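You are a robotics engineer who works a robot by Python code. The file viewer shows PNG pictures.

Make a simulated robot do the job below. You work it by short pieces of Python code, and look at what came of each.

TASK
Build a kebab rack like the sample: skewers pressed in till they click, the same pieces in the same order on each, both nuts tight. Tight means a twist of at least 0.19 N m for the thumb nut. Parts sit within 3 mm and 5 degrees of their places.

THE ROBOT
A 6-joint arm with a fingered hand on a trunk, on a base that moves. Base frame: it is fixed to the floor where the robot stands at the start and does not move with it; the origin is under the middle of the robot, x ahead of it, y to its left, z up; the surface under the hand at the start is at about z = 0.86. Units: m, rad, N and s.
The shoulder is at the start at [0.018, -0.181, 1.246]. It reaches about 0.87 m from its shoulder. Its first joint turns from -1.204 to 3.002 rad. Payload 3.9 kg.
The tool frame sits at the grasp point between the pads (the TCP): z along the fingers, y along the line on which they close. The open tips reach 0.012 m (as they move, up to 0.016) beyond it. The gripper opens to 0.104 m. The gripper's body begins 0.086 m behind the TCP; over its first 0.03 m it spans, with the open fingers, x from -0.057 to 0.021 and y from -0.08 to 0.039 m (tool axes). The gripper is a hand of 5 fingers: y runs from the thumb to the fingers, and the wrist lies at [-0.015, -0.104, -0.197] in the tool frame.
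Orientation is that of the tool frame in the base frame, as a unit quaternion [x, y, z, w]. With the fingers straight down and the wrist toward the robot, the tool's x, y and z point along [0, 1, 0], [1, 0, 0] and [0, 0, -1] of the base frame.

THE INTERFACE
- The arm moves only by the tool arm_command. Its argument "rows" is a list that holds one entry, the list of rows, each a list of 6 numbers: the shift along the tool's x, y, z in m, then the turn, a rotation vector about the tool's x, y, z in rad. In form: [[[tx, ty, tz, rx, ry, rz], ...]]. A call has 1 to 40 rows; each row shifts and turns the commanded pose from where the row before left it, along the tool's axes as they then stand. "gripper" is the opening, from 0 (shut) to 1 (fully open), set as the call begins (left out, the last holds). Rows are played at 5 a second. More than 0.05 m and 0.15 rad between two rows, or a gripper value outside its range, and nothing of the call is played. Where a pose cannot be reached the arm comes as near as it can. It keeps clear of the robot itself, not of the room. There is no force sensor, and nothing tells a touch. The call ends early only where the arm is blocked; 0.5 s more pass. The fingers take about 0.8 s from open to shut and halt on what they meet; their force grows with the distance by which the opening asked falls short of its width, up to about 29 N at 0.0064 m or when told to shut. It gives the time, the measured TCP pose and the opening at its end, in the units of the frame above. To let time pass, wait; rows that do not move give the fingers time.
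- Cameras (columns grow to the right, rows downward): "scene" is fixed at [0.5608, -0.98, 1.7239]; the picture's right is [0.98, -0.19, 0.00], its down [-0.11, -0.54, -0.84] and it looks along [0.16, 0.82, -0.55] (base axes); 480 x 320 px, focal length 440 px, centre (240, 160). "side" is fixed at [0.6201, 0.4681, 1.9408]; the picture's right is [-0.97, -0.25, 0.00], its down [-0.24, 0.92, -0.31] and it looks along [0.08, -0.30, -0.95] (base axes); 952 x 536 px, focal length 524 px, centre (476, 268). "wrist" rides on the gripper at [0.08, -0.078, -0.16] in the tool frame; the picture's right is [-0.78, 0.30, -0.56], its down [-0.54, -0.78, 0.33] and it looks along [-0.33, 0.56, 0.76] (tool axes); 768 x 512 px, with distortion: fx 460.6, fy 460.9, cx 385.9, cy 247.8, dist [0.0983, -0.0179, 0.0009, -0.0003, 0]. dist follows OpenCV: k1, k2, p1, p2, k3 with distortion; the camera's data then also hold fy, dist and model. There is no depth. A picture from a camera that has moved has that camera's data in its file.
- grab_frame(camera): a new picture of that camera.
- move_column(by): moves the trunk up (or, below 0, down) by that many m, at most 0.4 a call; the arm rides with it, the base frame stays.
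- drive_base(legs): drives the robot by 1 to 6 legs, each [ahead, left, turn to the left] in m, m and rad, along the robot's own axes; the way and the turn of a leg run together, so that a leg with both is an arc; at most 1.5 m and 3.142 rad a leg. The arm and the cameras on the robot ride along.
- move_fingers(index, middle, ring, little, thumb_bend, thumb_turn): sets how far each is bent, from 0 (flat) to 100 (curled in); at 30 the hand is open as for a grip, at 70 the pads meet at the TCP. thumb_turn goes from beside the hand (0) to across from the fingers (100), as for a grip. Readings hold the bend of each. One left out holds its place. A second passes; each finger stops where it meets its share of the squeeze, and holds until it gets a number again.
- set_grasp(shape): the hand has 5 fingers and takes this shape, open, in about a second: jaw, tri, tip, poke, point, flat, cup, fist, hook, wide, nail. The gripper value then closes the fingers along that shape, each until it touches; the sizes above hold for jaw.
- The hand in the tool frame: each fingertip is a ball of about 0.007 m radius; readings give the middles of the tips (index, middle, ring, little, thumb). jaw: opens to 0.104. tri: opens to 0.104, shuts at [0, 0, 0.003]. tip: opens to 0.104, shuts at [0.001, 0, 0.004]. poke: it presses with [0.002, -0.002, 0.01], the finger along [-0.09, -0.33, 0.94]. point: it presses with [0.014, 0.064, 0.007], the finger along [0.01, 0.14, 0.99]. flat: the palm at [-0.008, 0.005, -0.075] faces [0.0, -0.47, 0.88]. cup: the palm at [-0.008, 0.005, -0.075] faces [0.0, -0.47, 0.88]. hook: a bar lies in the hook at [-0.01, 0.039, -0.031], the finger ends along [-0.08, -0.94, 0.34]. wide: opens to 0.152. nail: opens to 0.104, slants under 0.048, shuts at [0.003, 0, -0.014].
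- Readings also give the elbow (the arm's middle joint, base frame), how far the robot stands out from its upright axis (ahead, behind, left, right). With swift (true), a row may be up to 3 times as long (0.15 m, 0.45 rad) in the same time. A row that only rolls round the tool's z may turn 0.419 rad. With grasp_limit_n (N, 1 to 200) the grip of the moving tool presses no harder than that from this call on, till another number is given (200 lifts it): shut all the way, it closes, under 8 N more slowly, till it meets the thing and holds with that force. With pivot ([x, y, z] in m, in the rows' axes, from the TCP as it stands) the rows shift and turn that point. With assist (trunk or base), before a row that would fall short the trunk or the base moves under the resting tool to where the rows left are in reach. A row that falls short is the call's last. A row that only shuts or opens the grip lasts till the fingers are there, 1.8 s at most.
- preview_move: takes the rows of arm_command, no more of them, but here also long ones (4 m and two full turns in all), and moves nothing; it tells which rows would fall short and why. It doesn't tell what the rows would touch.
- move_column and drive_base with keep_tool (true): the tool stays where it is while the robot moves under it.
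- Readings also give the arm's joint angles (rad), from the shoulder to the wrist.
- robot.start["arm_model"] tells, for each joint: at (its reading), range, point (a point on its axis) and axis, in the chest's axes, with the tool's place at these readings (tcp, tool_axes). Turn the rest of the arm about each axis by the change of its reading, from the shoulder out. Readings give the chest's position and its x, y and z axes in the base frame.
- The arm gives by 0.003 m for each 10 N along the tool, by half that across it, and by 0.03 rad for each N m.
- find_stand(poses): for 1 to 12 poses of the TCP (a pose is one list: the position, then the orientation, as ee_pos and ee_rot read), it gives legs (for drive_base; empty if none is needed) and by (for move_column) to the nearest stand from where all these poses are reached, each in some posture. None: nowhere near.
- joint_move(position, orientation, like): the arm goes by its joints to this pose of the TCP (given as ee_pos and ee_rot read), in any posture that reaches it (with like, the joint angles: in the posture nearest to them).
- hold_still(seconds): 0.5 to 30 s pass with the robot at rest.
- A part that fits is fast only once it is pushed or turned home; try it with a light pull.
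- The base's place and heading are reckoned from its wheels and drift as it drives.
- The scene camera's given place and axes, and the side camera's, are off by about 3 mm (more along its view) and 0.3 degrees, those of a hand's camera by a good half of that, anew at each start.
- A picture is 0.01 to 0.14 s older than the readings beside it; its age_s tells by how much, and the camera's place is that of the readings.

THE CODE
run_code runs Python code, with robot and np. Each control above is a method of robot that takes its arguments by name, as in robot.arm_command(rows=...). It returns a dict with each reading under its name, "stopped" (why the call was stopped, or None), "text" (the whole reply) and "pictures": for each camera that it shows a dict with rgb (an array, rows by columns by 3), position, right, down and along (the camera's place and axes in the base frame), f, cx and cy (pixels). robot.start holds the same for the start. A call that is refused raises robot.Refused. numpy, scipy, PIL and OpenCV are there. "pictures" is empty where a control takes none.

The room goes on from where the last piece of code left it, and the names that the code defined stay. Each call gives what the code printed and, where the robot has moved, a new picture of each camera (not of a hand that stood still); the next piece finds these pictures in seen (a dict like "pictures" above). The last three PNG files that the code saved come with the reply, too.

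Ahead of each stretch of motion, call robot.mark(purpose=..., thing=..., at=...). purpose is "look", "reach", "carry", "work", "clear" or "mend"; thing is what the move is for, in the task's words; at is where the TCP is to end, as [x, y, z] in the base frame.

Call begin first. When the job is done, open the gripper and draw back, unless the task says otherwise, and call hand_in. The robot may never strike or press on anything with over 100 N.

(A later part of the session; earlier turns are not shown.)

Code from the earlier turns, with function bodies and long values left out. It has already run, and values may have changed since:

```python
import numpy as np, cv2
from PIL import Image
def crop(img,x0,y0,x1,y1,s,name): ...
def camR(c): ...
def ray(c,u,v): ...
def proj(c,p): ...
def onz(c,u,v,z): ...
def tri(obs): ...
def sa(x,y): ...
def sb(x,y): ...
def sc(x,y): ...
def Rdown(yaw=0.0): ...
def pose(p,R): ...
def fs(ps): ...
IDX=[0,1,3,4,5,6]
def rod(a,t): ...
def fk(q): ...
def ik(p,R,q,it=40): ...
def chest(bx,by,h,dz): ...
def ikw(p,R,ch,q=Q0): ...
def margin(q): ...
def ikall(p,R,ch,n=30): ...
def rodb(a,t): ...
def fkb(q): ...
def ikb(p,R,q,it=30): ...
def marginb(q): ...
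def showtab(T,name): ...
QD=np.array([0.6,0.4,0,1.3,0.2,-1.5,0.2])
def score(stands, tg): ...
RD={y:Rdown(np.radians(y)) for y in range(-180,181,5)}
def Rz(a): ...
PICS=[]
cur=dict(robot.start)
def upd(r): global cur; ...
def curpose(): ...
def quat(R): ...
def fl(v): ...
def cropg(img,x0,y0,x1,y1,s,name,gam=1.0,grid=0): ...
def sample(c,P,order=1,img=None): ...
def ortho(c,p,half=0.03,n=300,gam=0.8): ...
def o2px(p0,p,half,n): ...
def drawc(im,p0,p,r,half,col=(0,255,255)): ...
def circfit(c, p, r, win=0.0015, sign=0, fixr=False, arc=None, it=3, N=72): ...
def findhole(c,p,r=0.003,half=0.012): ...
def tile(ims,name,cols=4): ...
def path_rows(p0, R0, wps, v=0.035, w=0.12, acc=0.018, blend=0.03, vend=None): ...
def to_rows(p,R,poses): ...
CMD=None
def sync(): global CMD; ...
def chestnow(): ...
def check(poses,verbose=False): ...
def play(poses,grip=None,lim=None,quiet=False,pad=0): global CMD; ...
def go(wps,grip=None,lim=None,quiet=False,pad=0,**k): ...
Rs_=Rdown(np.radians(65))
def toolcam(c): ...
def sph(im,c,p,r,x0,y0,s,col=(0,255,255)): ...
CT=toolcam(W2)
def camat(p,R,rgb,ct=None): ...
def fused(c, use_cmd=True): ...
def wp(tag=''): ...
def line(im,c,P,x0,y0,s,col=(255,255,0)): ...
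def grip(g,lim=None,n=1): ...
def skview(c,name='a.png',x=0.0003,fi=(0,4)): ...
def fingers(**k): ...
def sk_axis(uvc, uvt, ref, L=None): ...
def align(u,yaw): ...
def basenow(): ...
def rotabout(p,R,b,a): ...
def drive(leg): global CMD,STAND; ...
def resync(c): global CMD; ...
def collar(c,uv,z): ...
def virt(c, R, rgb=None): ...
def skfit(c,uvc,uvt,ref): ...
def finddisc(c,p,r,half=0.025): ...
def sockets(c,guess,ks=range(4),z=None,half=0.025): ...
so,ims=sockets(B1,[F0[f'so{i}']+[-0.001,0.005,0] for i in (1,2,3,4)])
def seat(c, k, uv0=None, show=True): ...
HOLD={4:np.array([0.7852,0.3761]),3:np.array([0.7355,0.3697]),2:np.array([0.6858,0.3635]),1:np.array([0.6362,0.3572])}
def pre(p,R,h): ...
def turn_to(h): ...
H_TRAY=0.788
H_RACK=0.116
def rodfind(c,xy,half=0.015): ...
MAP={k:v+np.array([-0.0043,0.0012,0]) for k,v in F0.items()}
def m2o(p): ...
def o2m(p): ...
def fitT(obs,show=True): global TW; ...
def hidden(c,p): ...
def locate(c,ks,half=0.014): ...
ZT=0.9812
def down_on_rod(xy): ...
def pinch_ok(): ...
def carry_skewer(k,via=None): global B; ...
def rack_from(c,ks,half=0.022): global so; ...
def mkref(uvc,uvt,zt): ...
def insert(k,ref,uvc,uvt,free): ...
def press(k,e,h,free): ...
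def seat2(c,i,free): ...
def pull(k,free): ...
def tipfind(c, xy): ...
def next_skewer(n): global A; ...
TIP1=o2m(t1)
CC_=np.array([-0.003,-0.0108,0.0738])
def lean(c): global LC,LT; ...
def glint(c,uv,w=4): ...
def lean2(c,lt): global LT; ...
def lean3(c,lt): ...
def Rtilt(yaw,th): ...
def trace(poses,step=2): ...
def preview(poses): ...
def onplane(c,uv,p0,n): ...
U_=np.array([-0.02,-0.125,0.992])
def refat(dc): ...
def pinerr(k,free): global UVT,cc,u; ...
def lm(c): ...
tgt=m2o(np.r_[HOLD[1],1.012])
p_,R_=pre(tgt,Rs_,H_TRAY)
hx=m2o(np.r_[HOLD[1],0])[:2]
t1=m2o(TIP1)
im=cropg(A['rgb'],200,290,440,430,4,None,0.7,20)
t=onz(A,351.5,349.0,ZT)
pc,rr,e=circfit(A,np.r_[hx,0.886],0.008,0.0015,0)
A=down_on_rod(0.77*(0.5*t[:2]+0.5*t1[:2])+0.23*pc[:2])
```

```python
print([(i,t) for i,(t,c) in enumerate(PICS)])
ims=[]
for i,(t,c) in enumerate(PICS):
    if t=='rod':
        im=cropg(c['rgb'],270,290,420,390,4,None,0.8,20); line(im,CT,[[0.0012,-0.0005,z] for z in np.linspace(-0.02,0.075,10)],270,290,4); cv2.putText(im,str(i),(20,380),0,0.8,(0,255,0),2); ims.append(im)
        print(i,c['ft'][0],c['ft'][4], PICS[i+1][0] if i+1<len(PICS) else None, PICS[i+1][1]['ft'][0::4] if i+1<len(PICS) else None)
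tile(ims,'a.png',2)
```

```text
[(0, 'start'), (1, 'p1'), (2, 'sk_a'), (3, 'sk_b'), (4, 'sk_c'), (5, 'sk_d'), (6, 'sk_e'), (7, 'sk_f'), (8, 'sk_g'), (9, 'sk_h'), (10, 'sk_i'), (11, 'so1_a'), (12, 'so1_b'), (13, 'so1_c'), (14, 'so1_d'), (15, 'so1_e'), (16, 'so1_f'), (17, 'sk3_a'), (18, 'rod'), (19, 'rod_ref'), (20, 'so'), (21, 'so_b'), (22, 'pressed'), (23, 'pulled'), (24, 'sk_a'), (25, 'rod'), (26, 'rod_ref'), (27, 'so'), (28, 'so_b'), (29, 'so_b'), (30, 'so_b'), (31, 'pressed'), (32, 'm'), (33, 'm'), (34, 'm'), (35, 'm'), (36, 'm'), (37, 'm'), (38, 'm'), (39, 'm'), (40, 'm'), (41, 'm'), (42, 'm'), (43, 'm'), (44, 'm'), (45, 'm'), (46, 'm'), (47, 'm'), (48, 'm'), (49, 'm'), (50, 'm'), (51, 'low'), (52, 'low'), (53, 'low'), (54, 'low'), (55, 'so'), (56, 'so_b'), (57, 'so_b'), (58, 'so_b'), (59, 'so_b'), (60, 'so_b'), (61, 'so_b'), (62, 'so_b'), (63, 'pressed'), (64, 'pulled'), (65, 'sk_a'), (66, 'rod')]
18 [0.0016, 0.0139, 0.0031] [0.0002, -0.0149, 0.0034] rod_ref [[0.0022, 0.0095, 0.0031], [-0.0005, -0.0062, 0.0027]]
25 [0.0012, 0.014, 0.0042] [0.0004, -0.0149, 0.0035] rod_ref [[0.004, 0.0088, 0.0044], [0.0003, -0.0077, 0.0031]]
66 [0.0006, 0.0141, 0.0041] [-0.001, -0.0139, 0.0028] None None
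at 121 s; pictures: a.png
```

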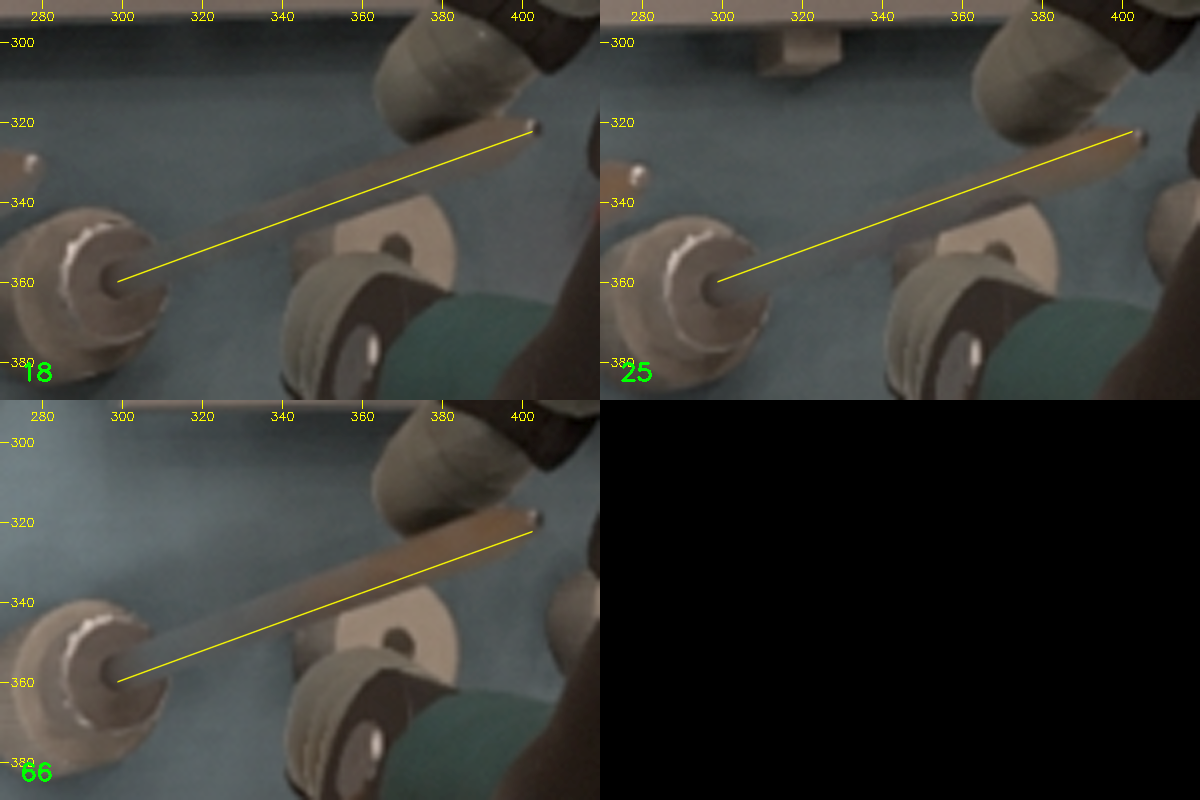

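```python
for i,uvt in [(18,(403.3,321.2)),(25,(404.3,323.6)),(66,(403.6,319.0))]:
    c=fused(PICS[i][1]); zt=c['ee'][0][2]
    tw=onz(c,*uvt,ZT); g=onz(c,*( (298.3,358.5) if i!=25 else (298.5,361)),0.886)
    pc,rr,e=circfit(c,g,0.008,0.0015,0)
    p,R=c['ee']; print(i,round(zt,4),'tip',R.T@(tw-p),'collar',R.T@(pc-p),round(rr*1000,2),round(e,2), 'at pinch',R.T@(0.75*tw+0.25*pc-p))
```

```text
18 0.9614 tip [ 0.001   0.0002 -0.0198] collar [ 0.0007 -0.0007  0.0754] 7.34 0.21 at pinch [ 0.0009 -0.      0.004 ]
25 0.9607 tip [ 0.0006 -0.0008 -0.0205] collar [ 0.0011 -0.0012  0.0747] 7.58 0.69 at pinch [ 0.0007 -0.0009  0.0033]
66 0.9603 tip [ 0.0017  0.0005 -0.0209] collar [0.0017 0.0001 0.0743] 6.99 0.09 at pinch [0.0017 0.0004 0.0029]
at 121 s; pictures: none, as the robot has not moved
```

```python
fingers(index=73,thumb_bend=73)
Cref=wp('rod_ref'); skview(Cref,x=0.0012); print(cur['fingertips'], Cref['ee'][0])
```

```text
t 122.4 w 0.0007 [67.0, 93.0, 95.0, 96.0, 71.0, 100.0] [0.0024, 0.0102, 0.0037] [-0.0088, -0.0039, -0.0475] [0.0004, -0.0051, 0.0023]
[[0.0024, 0.0102, 0.0037], [-0.0088, -0.0039, -0.0475], [-0.0259, -0.0074, -0.0548], [-0.037, -0.0078, -0.0606], [0.0004, -0.0051, 0.0023]] [0.638  0.3606 0.9606]
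at 122 s; pictures: scene, wrist, side, a.png
```

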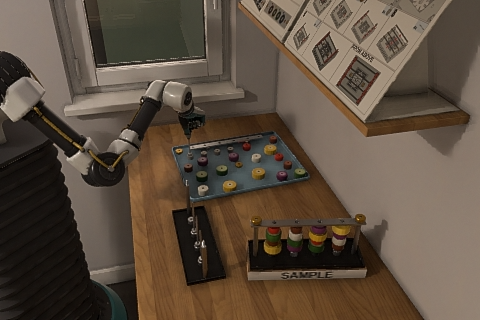

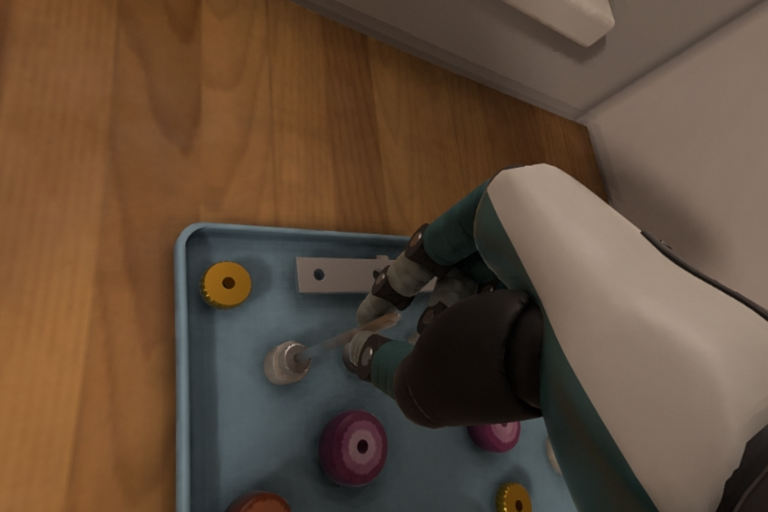

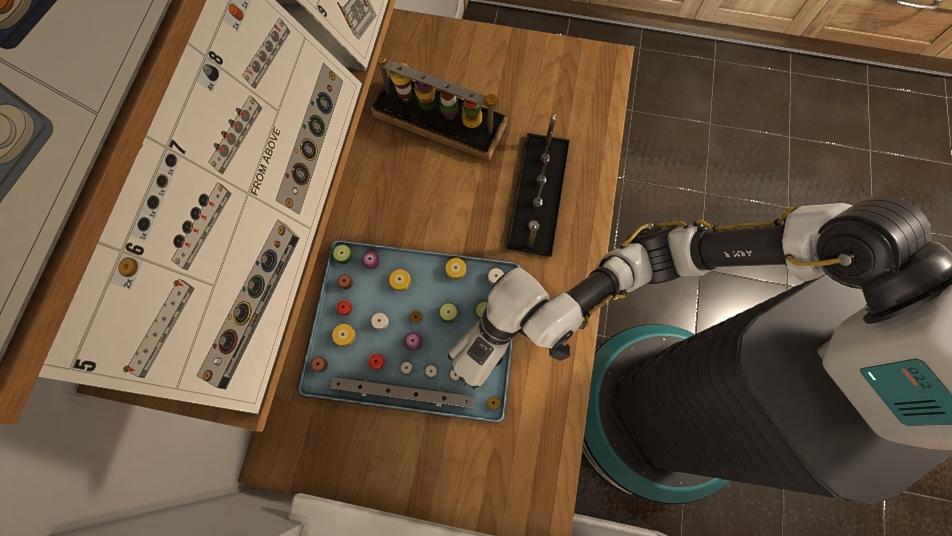

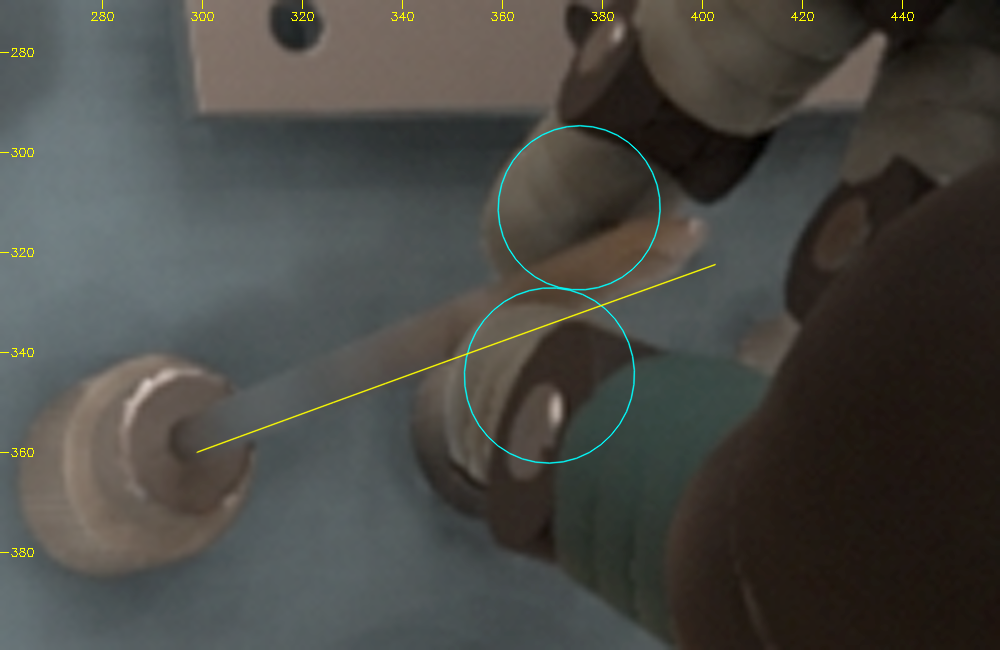

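```python
ims=[]
for i in [9,10,19,20,26,27,67]:
    t,c=PICS[i]
    im=cropg(c['rgb'],270,285,420,395,3,None,0.8,20); line(im,CT,[[0.0012,-0.0005,z] for z in np.linspace(-0.02,0.075,10)],270,285,3); cv2.putText(im,str(i)+t,(20,320),0,0.8,(0,255,0),2); ims.append(im)
    print(i,t,c.get('ft',[None]*5)[0::4])
tile(ims,'a.png',3)
uvt=glint(Cref,np.array([398.5,315]),3); print(uvt)
p,R=Cref['ee']; print(R.T@(onz(Cref,*uvt,ZT)-p))
```

```text
9 sk_h [[0.0039, 0.0095, 0.0045], [-0.0005, -0.0066, 0.0024]]
10 sk_i [[0.0039, 0.0095, 0.0045], [-0.0013, -0.0046, 0.0022]]
19 rod_ref [[0.0022, 0.0095, 0.0031], [-0.0005, -0.0062, 0.0027]]
20 so [[0.0039, 0.0111, 0.0038], [-0.002, -0.0041, 0.0015]]
26 rod_ref [[0.004, 0.0088, 0.0044], [0.0003, -0.0077, 0.0031]]
27 so [[0.004, 0.0088, 0.0044], [-0.0005, -0.0069, 0.0016]]
67 rod_ref [[0.0024, 0.0102, 0.0037], [0.0004, -0.0051, 0.0023]]
[398.3782 312.6834]
[ 0.0045  0.0017 -0.0206]
at 122 s; pictures: a.png
```

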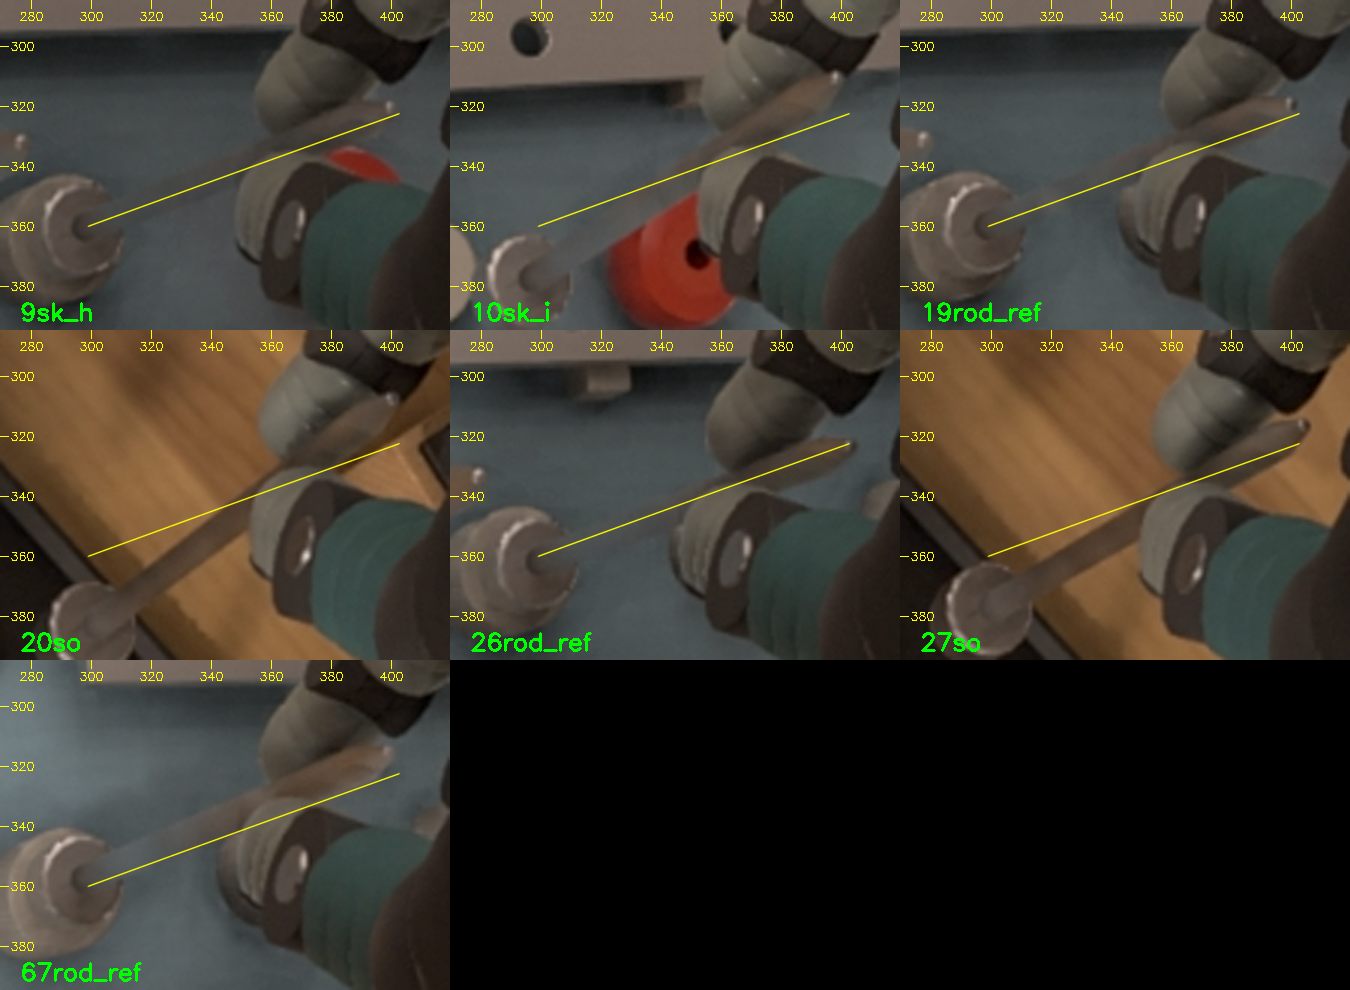

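```python
pc,rr,e=circfit(Cref,np.r_[hx,0.886],0.008,0.0015,0); uvc=proj(Cref,pc); print(uvc,rr,e)
ref=mkref(uvc,(398.3,315.0),Cref['ee'][0][2]); print(ref)
g=m2o(MAP['so4']); Rt=align(U_,np.radians(27)); pt=np.r_[g[:2]+[0.015,-0.002],0.933]-Rt@CC_
robot.mark(purpose='carry',thing='skewer',at=fl(np.r_[g[:2],0.96]))
p_,R_=pre(pt,Rt,H_RACK); print(p_)
go([(np.r_[CMD[0][:2],1.006],CMD[1]),(p_,R_)],v=0.025,acc=0.006,blend=0.015)
c=wp('lift'); print(cur['fingertips'],pinch_ok())
assert pinch_ok()
cropg(c['rgb'],200,280,440,440,4,'a.png',0.7,20);
```

```text
[297.746  358.2617] 0.007072722080678564 0.1186912555251286
(array([ 0.0023, -0.0001,  0.0746]), array([ 0.0044,  0.0007, -0.0209]))
[0.6353 0.4187 1.0076]
t=124.5 n=8 pos [0.6351 0.4181 1.0069] err mm [-0.2 -0.6 -0.7] rot mrad [0. 5. 4.] w 0.0001 marg 0.48
[[0.0039, 0.0105, 0.0037], [-0.0088, -0.0039, -0.0475], [-0.0259, -0.0074, -0.0548], [-0.037, -0.0078, -0.0606], [-0.0008, -0.0043, 0.0014]] True
at 124 s; pictures: scene, wrist, side, a.png
```

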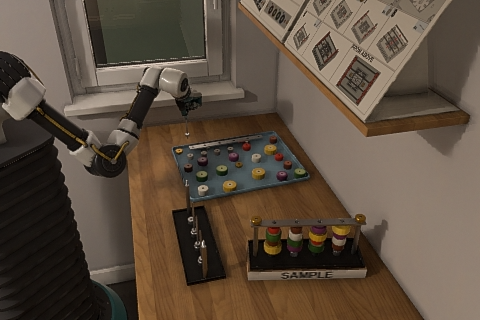

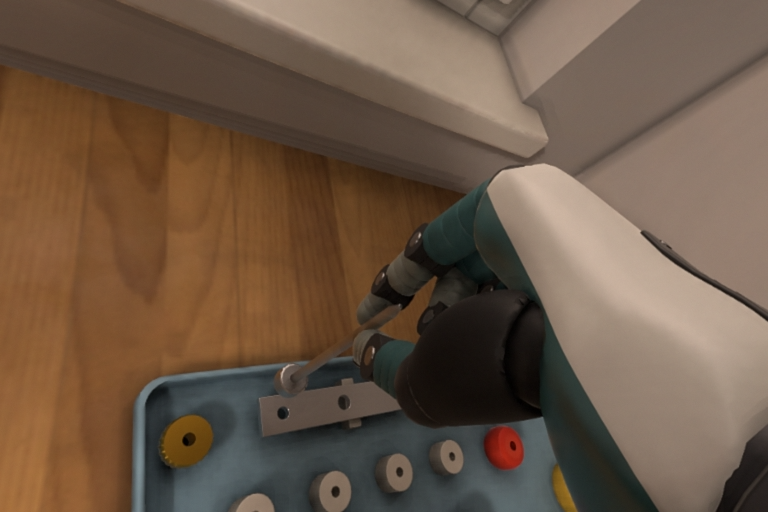

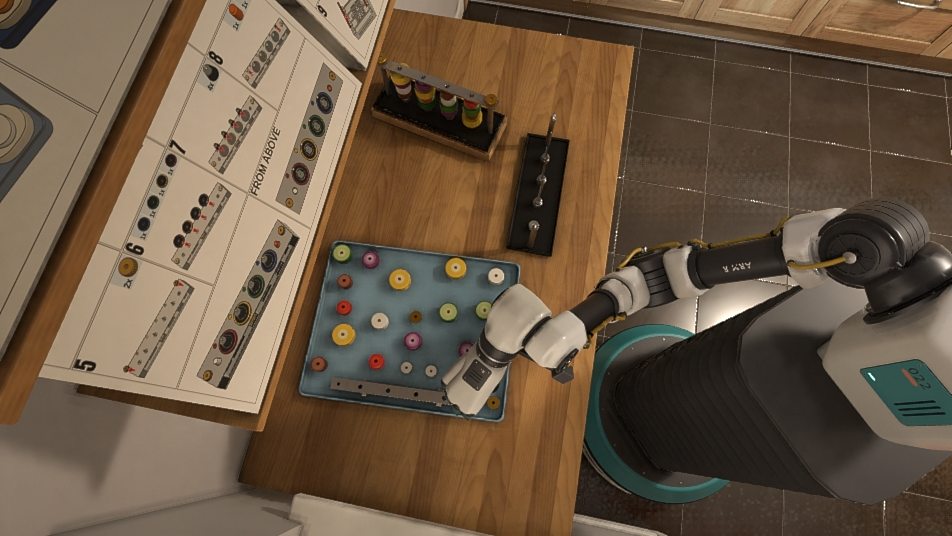

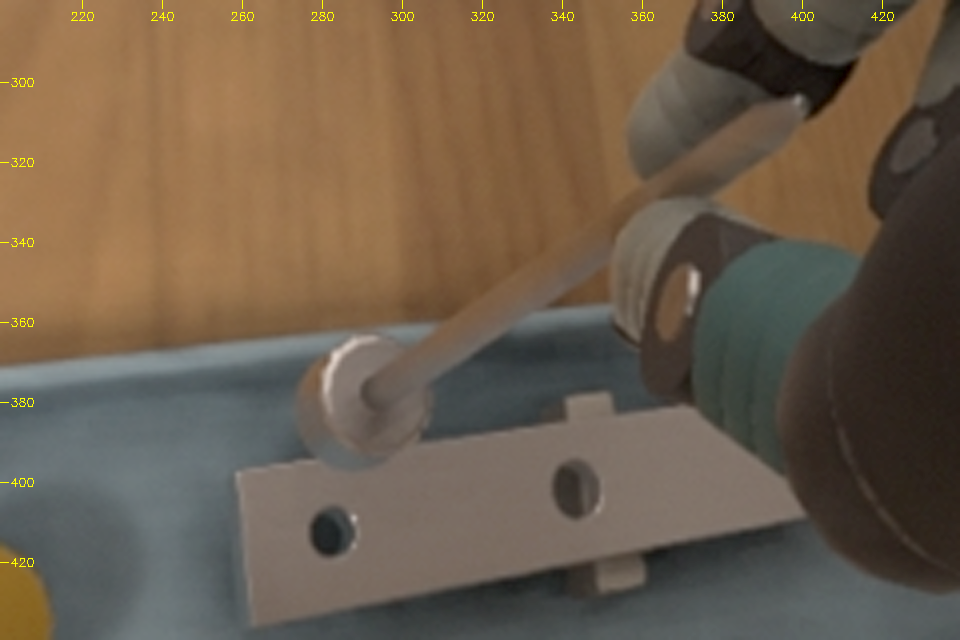

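```python
turn_to(H_RACK); B=resync(wp('so')); print(cur['fingertips'])
s=rack_from(B,[3]); print(so)
cropg(B['rgb'],200,280,440,440,4,'a.png',0.7,20);
```

```text
t 126.9 base [0.0492 0.2346 0.12  ] pos [0.6221 0.0131 1.007 ] err [-3.3 -2.3 -0.6] rot [-1.  5. -0.]
[[0.0039, 0.0105, 0.0037], [-0.0088, -0.0039, -0.0475], [-0.0259, -0.0074, -0.0548], [-0.037, -0.0078, -0.0606], [-0.0008, -0.0043, 0.0014]]
so 4 [0.6055 0.012  0.8778] 10.15 0.04
TW [-0.7 -0.1  5.9] {'so4': [-0.1, 0.0]}
{0: array([ 0.6172, -0.1556,  0.8778]), 1: array([ 0.6133, -0.0998,  0.8778]), 2: array([ 0.6094, -0.0439,  0.8778]), 3: array([0.6055, 0.012 , 0.8778])}
at 127 s; pictures: scene, wrist, side, a.png
```

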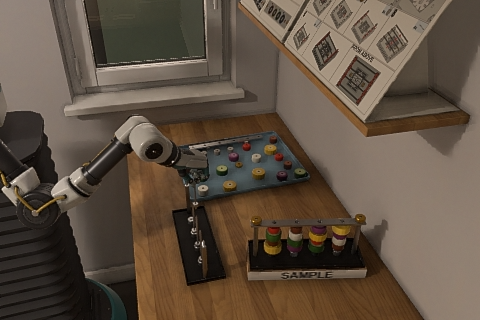

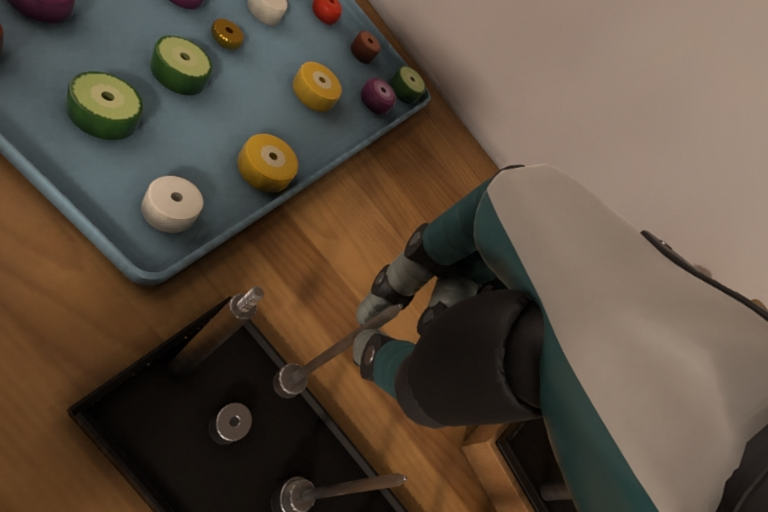

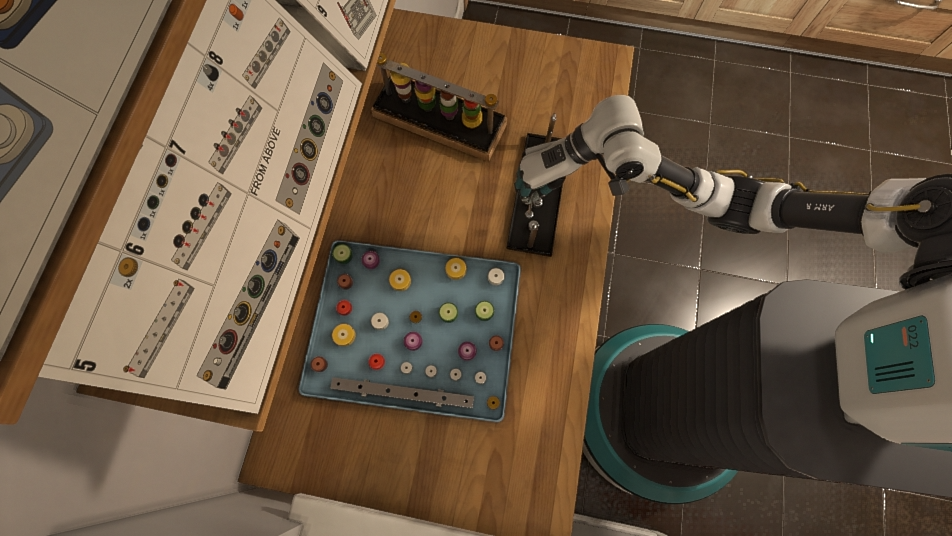

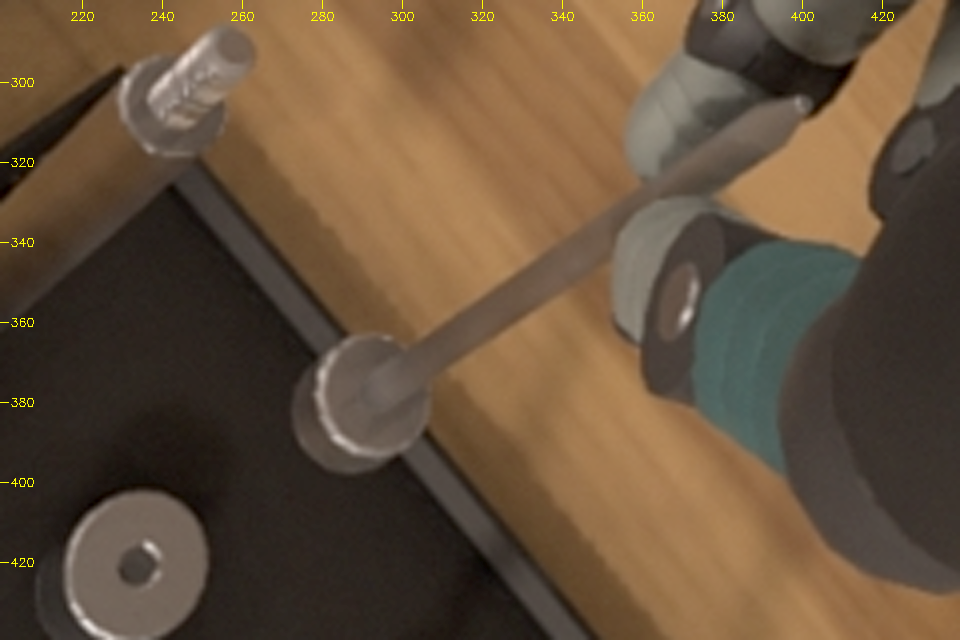

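```python
UVT=glint(B,np.array([399.5,305.3]),2); print(UVT)
cc,u,im=skfit(B,(292.7,378),UVT,ref)
Rt=align(u,np.radians(27)); pt=so[3]+[0,0,0.0255]-Rt@cc
go([(pt+[0.001,0,0.008],Rt),(pt,Rt)],v=0.012,acc=0.005,blend=0.005)
er=pinerr(4,[3]); print(cur['fingertips'])
```

```text
[399.2574 305.3684]
collar px [293.2085 378.0999] r 8.06 0.05 c [ 0.0004 -0.0105  0.0737] u [-0.0494 -0.1591  0.986 ] pinch [0.004  0.0008 0.0034]
t=128.3 n=5 pos [0.6064 0.0091 0.9792] err mm [0.2 1.4 1.6] rot mrad [3. 2. 2.] w 0.0 marg 0.57
so 4 [0.6063 0.0121 0.8778] 10.13 0.05
tip px [398.611  305.2937] collar px [294.8841 378.2701] r 8.04 0.05 pin error mm [-0.51 -0.14 -5.67] axis [ 0.0089 -0.0048 -0.9999]
[[0.0039, 0.0105, 0.0037], [-0.0088, -0.0039, -0.0475], [-0.0259, -0.0074, -0.0548], [-0.037, -0.0078, -0.0606], [-0.0008, -0.0043, 0.0014]]
at 128 s; pictures: scene, wrist, side, a.png
```

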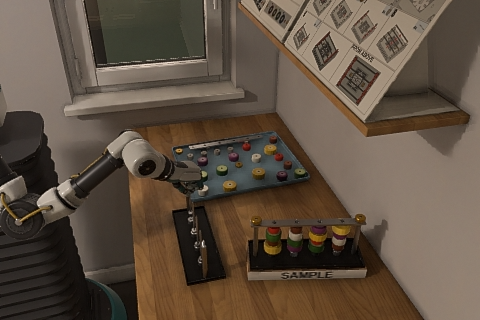

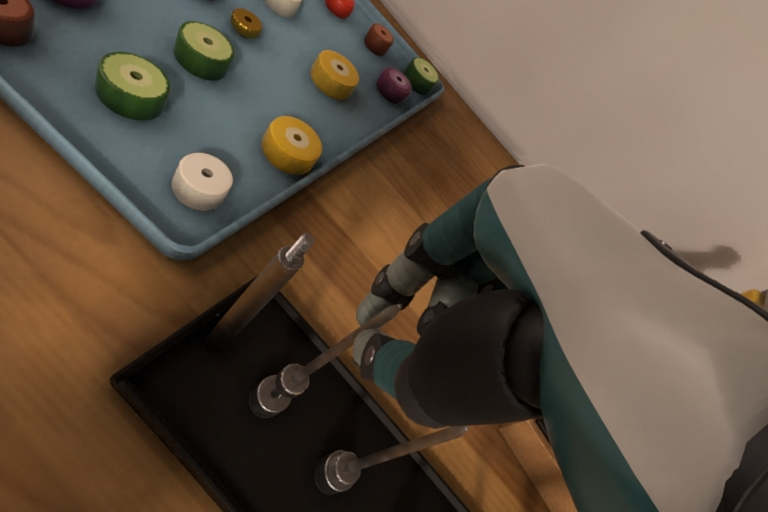

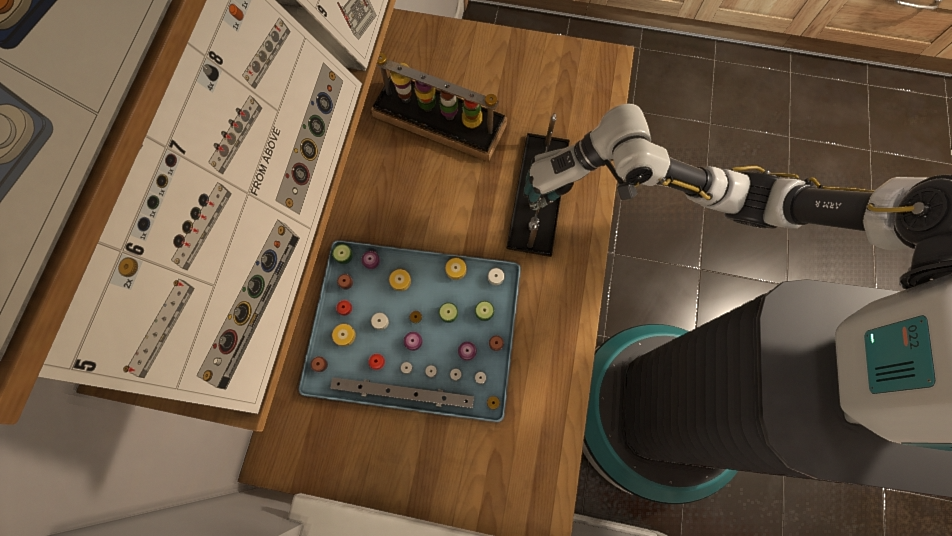

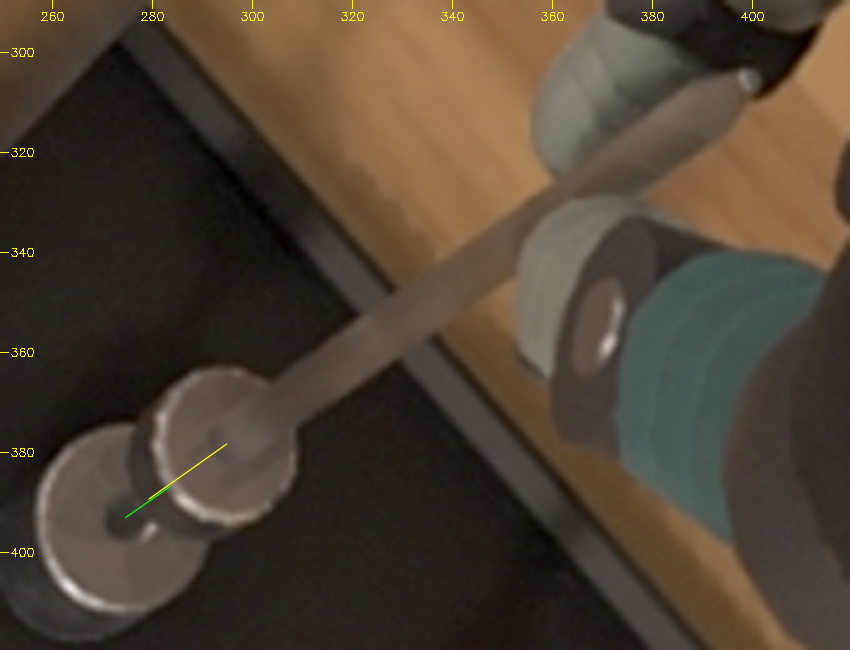

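```python
p0=CMD[0].copy(); p1=p0+[-0.0009,0.0001,-0.0015]
play([(p1,CMD[1]),(p1-[0,0,0.0038],CMD[1]),(p1-[0,0,0.0073],CMD[1])])
er=pinerr(4,[3]); print(cur['fingertips'])
```

```text
t=129.2 n=3 pos [0.6064 0.007  0.9691] err mm [ 1.1 -0.8  0.3] rot mrad [3. 2. 2.] w 0.0 marg 0.65
so 4 [0.6059 0.0121 0.8778] 10.16 0.04
tip px [398.508  305.7668] collar px [294.6636 377.7108] r 8.04 0.06 pin error mm [0.25 0.26 3.33] axis [ 0.0106 -0.0005 -0.9999]
[[0.0039, 0.0105, 0.0037], [-0.0088, -0.0039, -0.0475], [-0.0259, -0.0074, -0.0548], [-0.037, -0.0078, -0.0606], [-0.0008, -0.0043, 0.0014]]
at 129 s; pictures: scene, wrist, side, a.png
```

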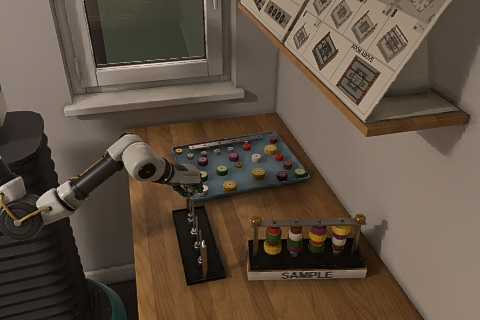

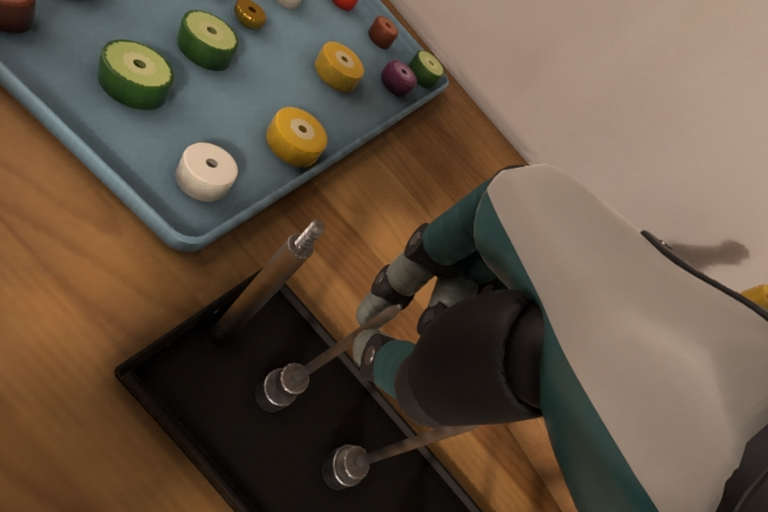

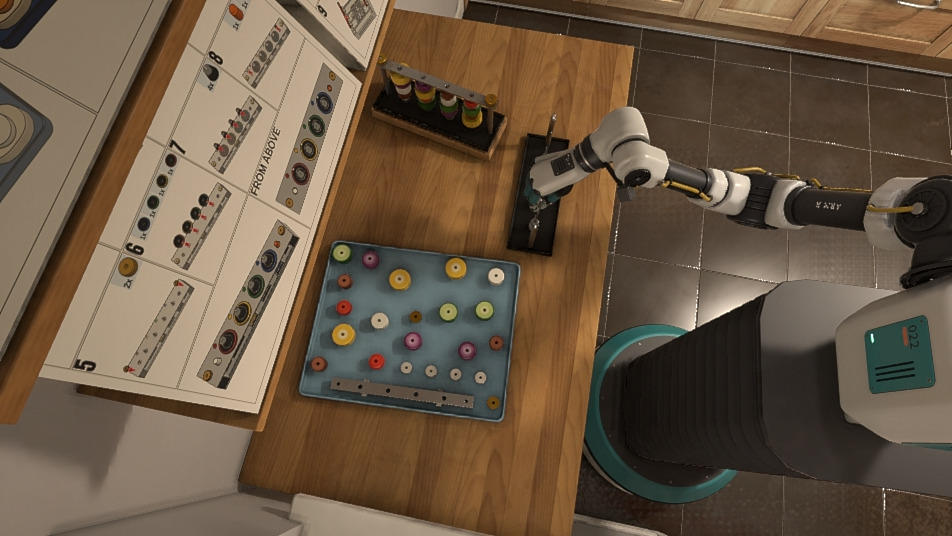

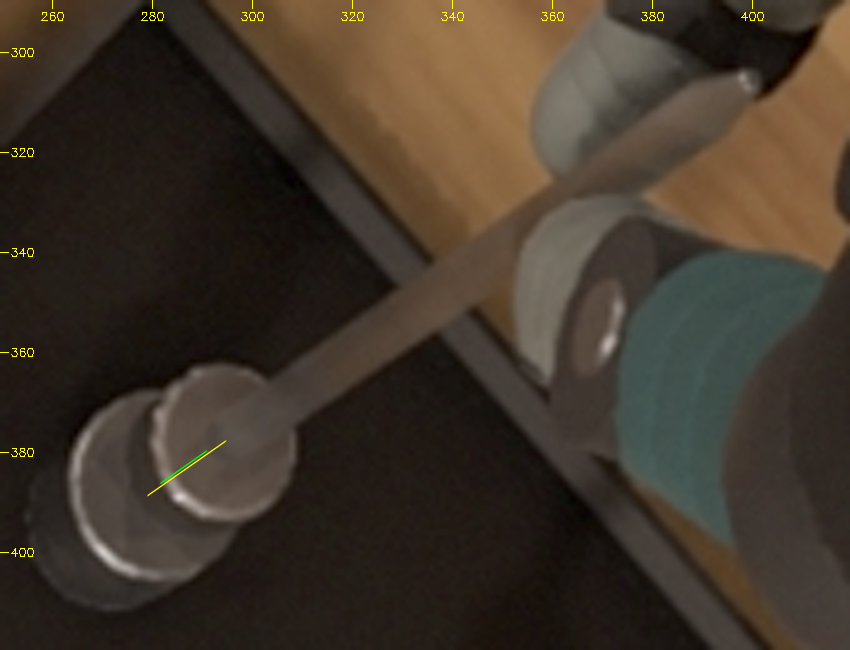

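```python
c,(h,sd)=press(4,(0.0009,0.0002),0.0172,[3])
assert h<0.0086 and sd<0.0005
robot.mark(purpose='work',thing='skewer',at=fl(CMD[0]+[0,0,0.0105]))
print(pull(4,[3])); print(cur['fingertips'])
```

```text
t=130.5 n=5 pos [0.6053 0.0083 0.9575] err mm [-1.1  0.3  2.9] rot mrad [ 4. -1.  2.] w 0.0002 marg 0.66
[[0.0039, 0.0105, 0.0037], [-0.0088, -0.0039, -0.0475], [-0.0259, -0.0074, -0.0548], [-0.037, -0.0078, -0.0606], [-0.0009, -0.0035, 0.0009]]
so 4 [0.605  0.0128 0.8778] 10.16 0.06
collar over rim mm 8.09 side off [-0.   -0.02] tool z 0.9579 cmd 0.9546
t=131.7 n=4 pos [0.607  0.0078 0.9644] err mm [ 0.6 -0.2 -0.7] rot mrad [3. 4. 2.] w 0.0002 marg 0.67
so 4 [0.6054 0.0124 0.8778] 10.13 0.05
collar over rim mm 8.27 side off [-0.   -0.03] tool z 0.9644 cmd 0.9651
True
[[0.0039, 0.0099, 0.0042], [-0.0088, -0.0039, -0.0475], [-0.0259, -0.0074, -0.0548], [-0.037, -0.0078, -0.0606], [-0.0009, -0.0035, 0.0009]]
at 132 s; pictures: scene, wrist, side, b.png
```

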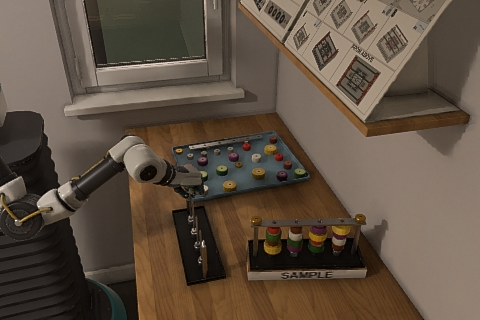

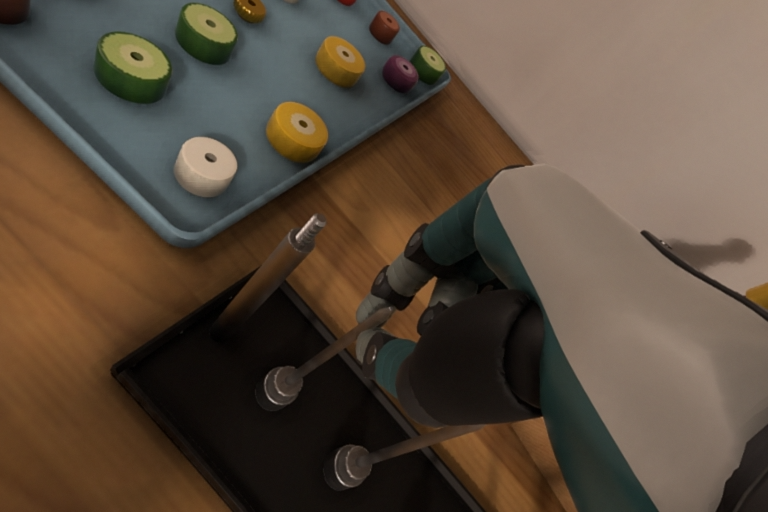

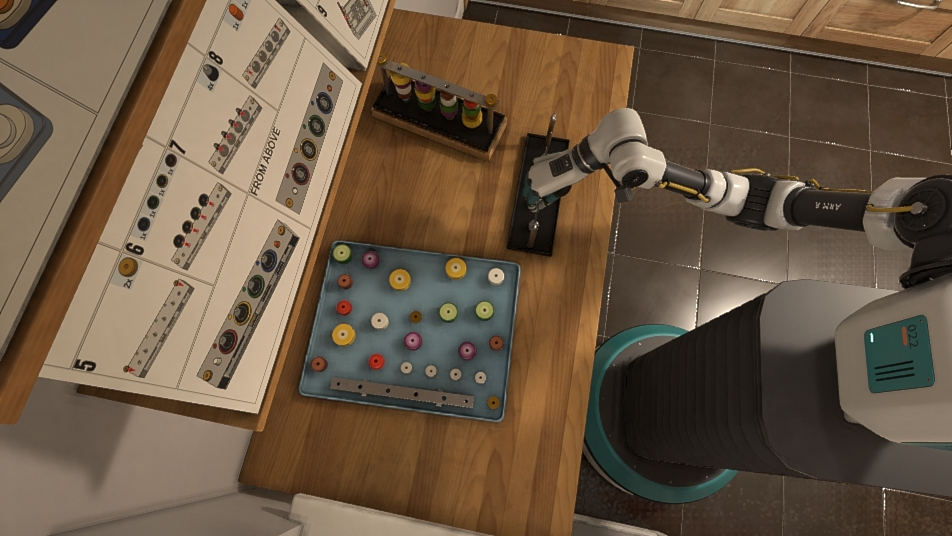

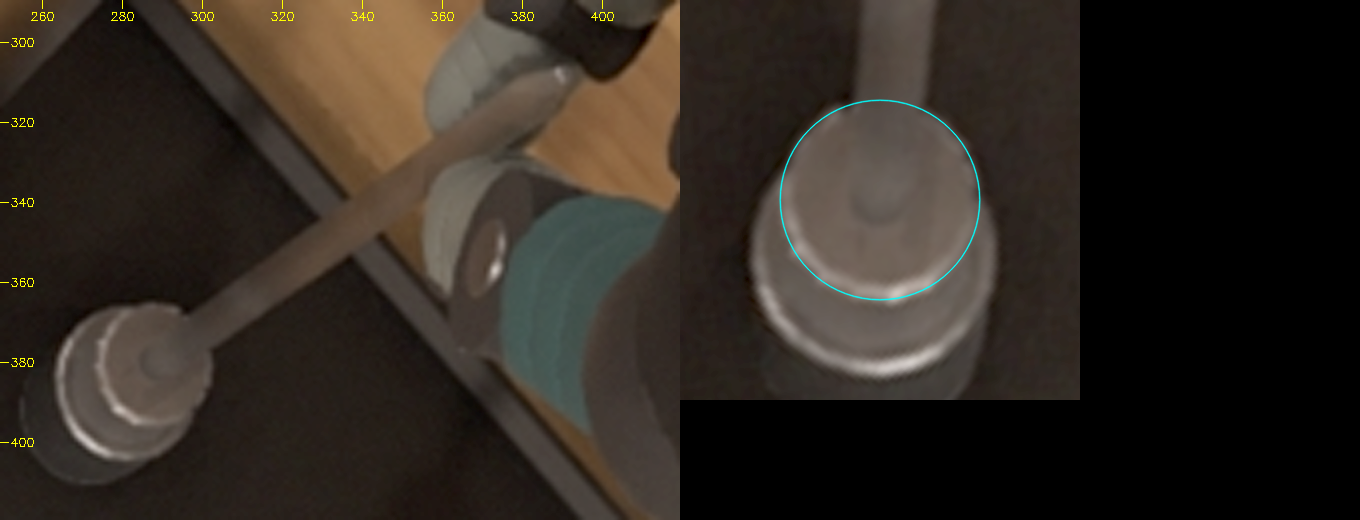

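```python
print(list(RD.keys()) if isinstance(RD,dict) else type(RD)); print(QD, cur['joint angles'], IDX)
print({k:np.round(v,4).tolist() for k,v in MAP.items()})
sc=robot.grab_frame(camera='scene')['pictures']['scene']; sd=robot.grab_frame(camera='side')['pictures']['side']
a=cropg(sc['rgb'],240,205,375,285,7,None,0.8); b=cropg(sd['rgb'],365,45,515,165,5,None,0.8)
tile([a,b],'a.png',2)
print(robot.start['arm_model'])
```

```text
[-180, -175, -170, -165, -160, -155, -150, -145, -140, -135, -130, -125, -120, -115, -110, -105, -100, -95, -90, -85, -80, -75, -70, -65, -60, -55, -50, -45, -40, -35, -30, -25, -20, -15, -10, -5, 0, 5, 10, 15, 20, 25, 30, 35, 40, 45, 50, 55, 60, 65, 70, 75, 80, 85, 90, 95, 100, 105, 110, 115, 120, 125, 130, 135, 140, 145, 150, 155, 160, 165, 170, 175, 180]
[ 0.6  0.4  0.   1.3  0.2 -1.5  0.2] [0.274, 0.443, 0.0, 1.85, 0.695, -1.306, -0.171] [0, 1, 3, 4, 5, 6]
{'g1': [0.9887, 0.1789, 0.8823], 'p1': [0.9257, 0.1767, 0.884], 'b1': [0.9639, 0.2363, 0.8836], 'y1': [0.8521, 0.2036, 0.8835], 'y2': [0.7441, 0.1496, 0.8842], 'w1': [0.6569, 0.1459, 0.8848], 'r1': [0.9468, 0.2906, 0.8839], 'w2': [0.8658, 0.2994, 0.8843], 'n1': [0.7974, 0.2712, 0.8772], 'g2': [0.7334, 0.2458, 0.8844], 'g3': [0.6622, 0.2236, 0.8837], 'y3': [0.9288, 0.3452, 0.8839], 'p2': [0.788, 0.3218, 0.8839], 'p3': [0.6755, 0.3133, 0.8837], 'b2': [0.6227, 0.2829, 0.8845], 'b3': [0.9581, 0.4141, 0.8835], 'r2': [0.847, 0.38, 0.8855], 'n2': [0.5999, 0.3987, 0.8777], 'barL': [0.6516, 0.4097, 0.8793], 'barR': [0.9072, 0.4412, 0.8781], 'sk4tip': [0.7858, 0.3772, 0.9814], 'sk3tip': [0.7358, 0.3706, 0.9818], 'sk2tip': [0.686, 0.3639, 0.9821], 'sk1tip': [0.6364, 0.3582, 0.9813], 'sk4c': [0.785, 0.3767, 0.8855], 'sk1c': [0.6361, 0.3583, 0.8861], 'so1': [0.6156, -0.1589, 0.8778], 'so2': [0.6121,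 -0.103, 0.8778], 'so3': [0.6085, -0.0471, 0.8778], 'so4': [0.605, 0.0088, 0.8778], 'post0': [0.6197, -0.2009, 0.9868], 'post1': [0.603, 0.0556, 0.9849], 'snutA': [0.753, -0.1818, 1.0179], 'snutB': [1.0066, -0.2222, 1.0161], 'sA': [0.797, -0.1885, 1.0051], 'sD': [0.9633, -0.2156, 1.0047], 'base00': [0.5721, -0.2213, 0.8714], 'base10': [0.6694, -0.2141, 0.8704], 'base01': [0.5533, 0.0681, 0.8721], 'base11': [0.6499, 0.0739, 0.8685], 'h0': [0.6514, 0.4097, 0.8787], 'h1': [0.6958, 0.4149, 0.8787], 'h2': [0.7513, 0.4219, 0.8787], 'h3': [0.8069, 0.4288, 0.8787], 'h4': [0.8628, 0.4358, 0.8787], 'h5': [0.9074, 0.4413, 0.8787]}
{'at': [-0.37751, 2.241, 0.0, 2.22215, 0.93689, -0.50143, 1.43449], 'range': [[-1.15192, 2.96706], [-0.40143, 2.56563], [0.0, 0.0], [0.03491, 2.51327], [-2.86234, 2.86234], [-2.00713, 2.00713], [-3.00197, 3.00197]], 'point': [[0.039, -0.1074, 0.0014], [0.039, -0.1771, 0.0017], [0.0617, -0.2547, 0.0593], [0.1424, -0.4358, 0.1827], [0.2229, -0.4086, 0.1273], [0.3944, -0.3193, 0.0329], [0.4289, -0.3195, -0.0099]], 'axis': [[-0.0001, -1.0, 0.0034], [-0.9298, 0.0013, 0.368], [0.0, 0.0, 0.0], [0.2884, 0.6236, 0.7266], [0.6009, 0.4729, -0.6444], [0.7715, -0.1322, 0.6224], [0.6275, -0.0042, -0.7786]], 'slides': [False, False, False, False, False, False, False], 'tcp': [0.5052, -0.3053, -0.1609], 'tool_axes': [[-0.0003, 1.0, -0.0056], [0.9995, 0.0005, 0.0325], [0.0325, -0.0055, -0.9995]]}
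at 132 s; pictures: a.png
```

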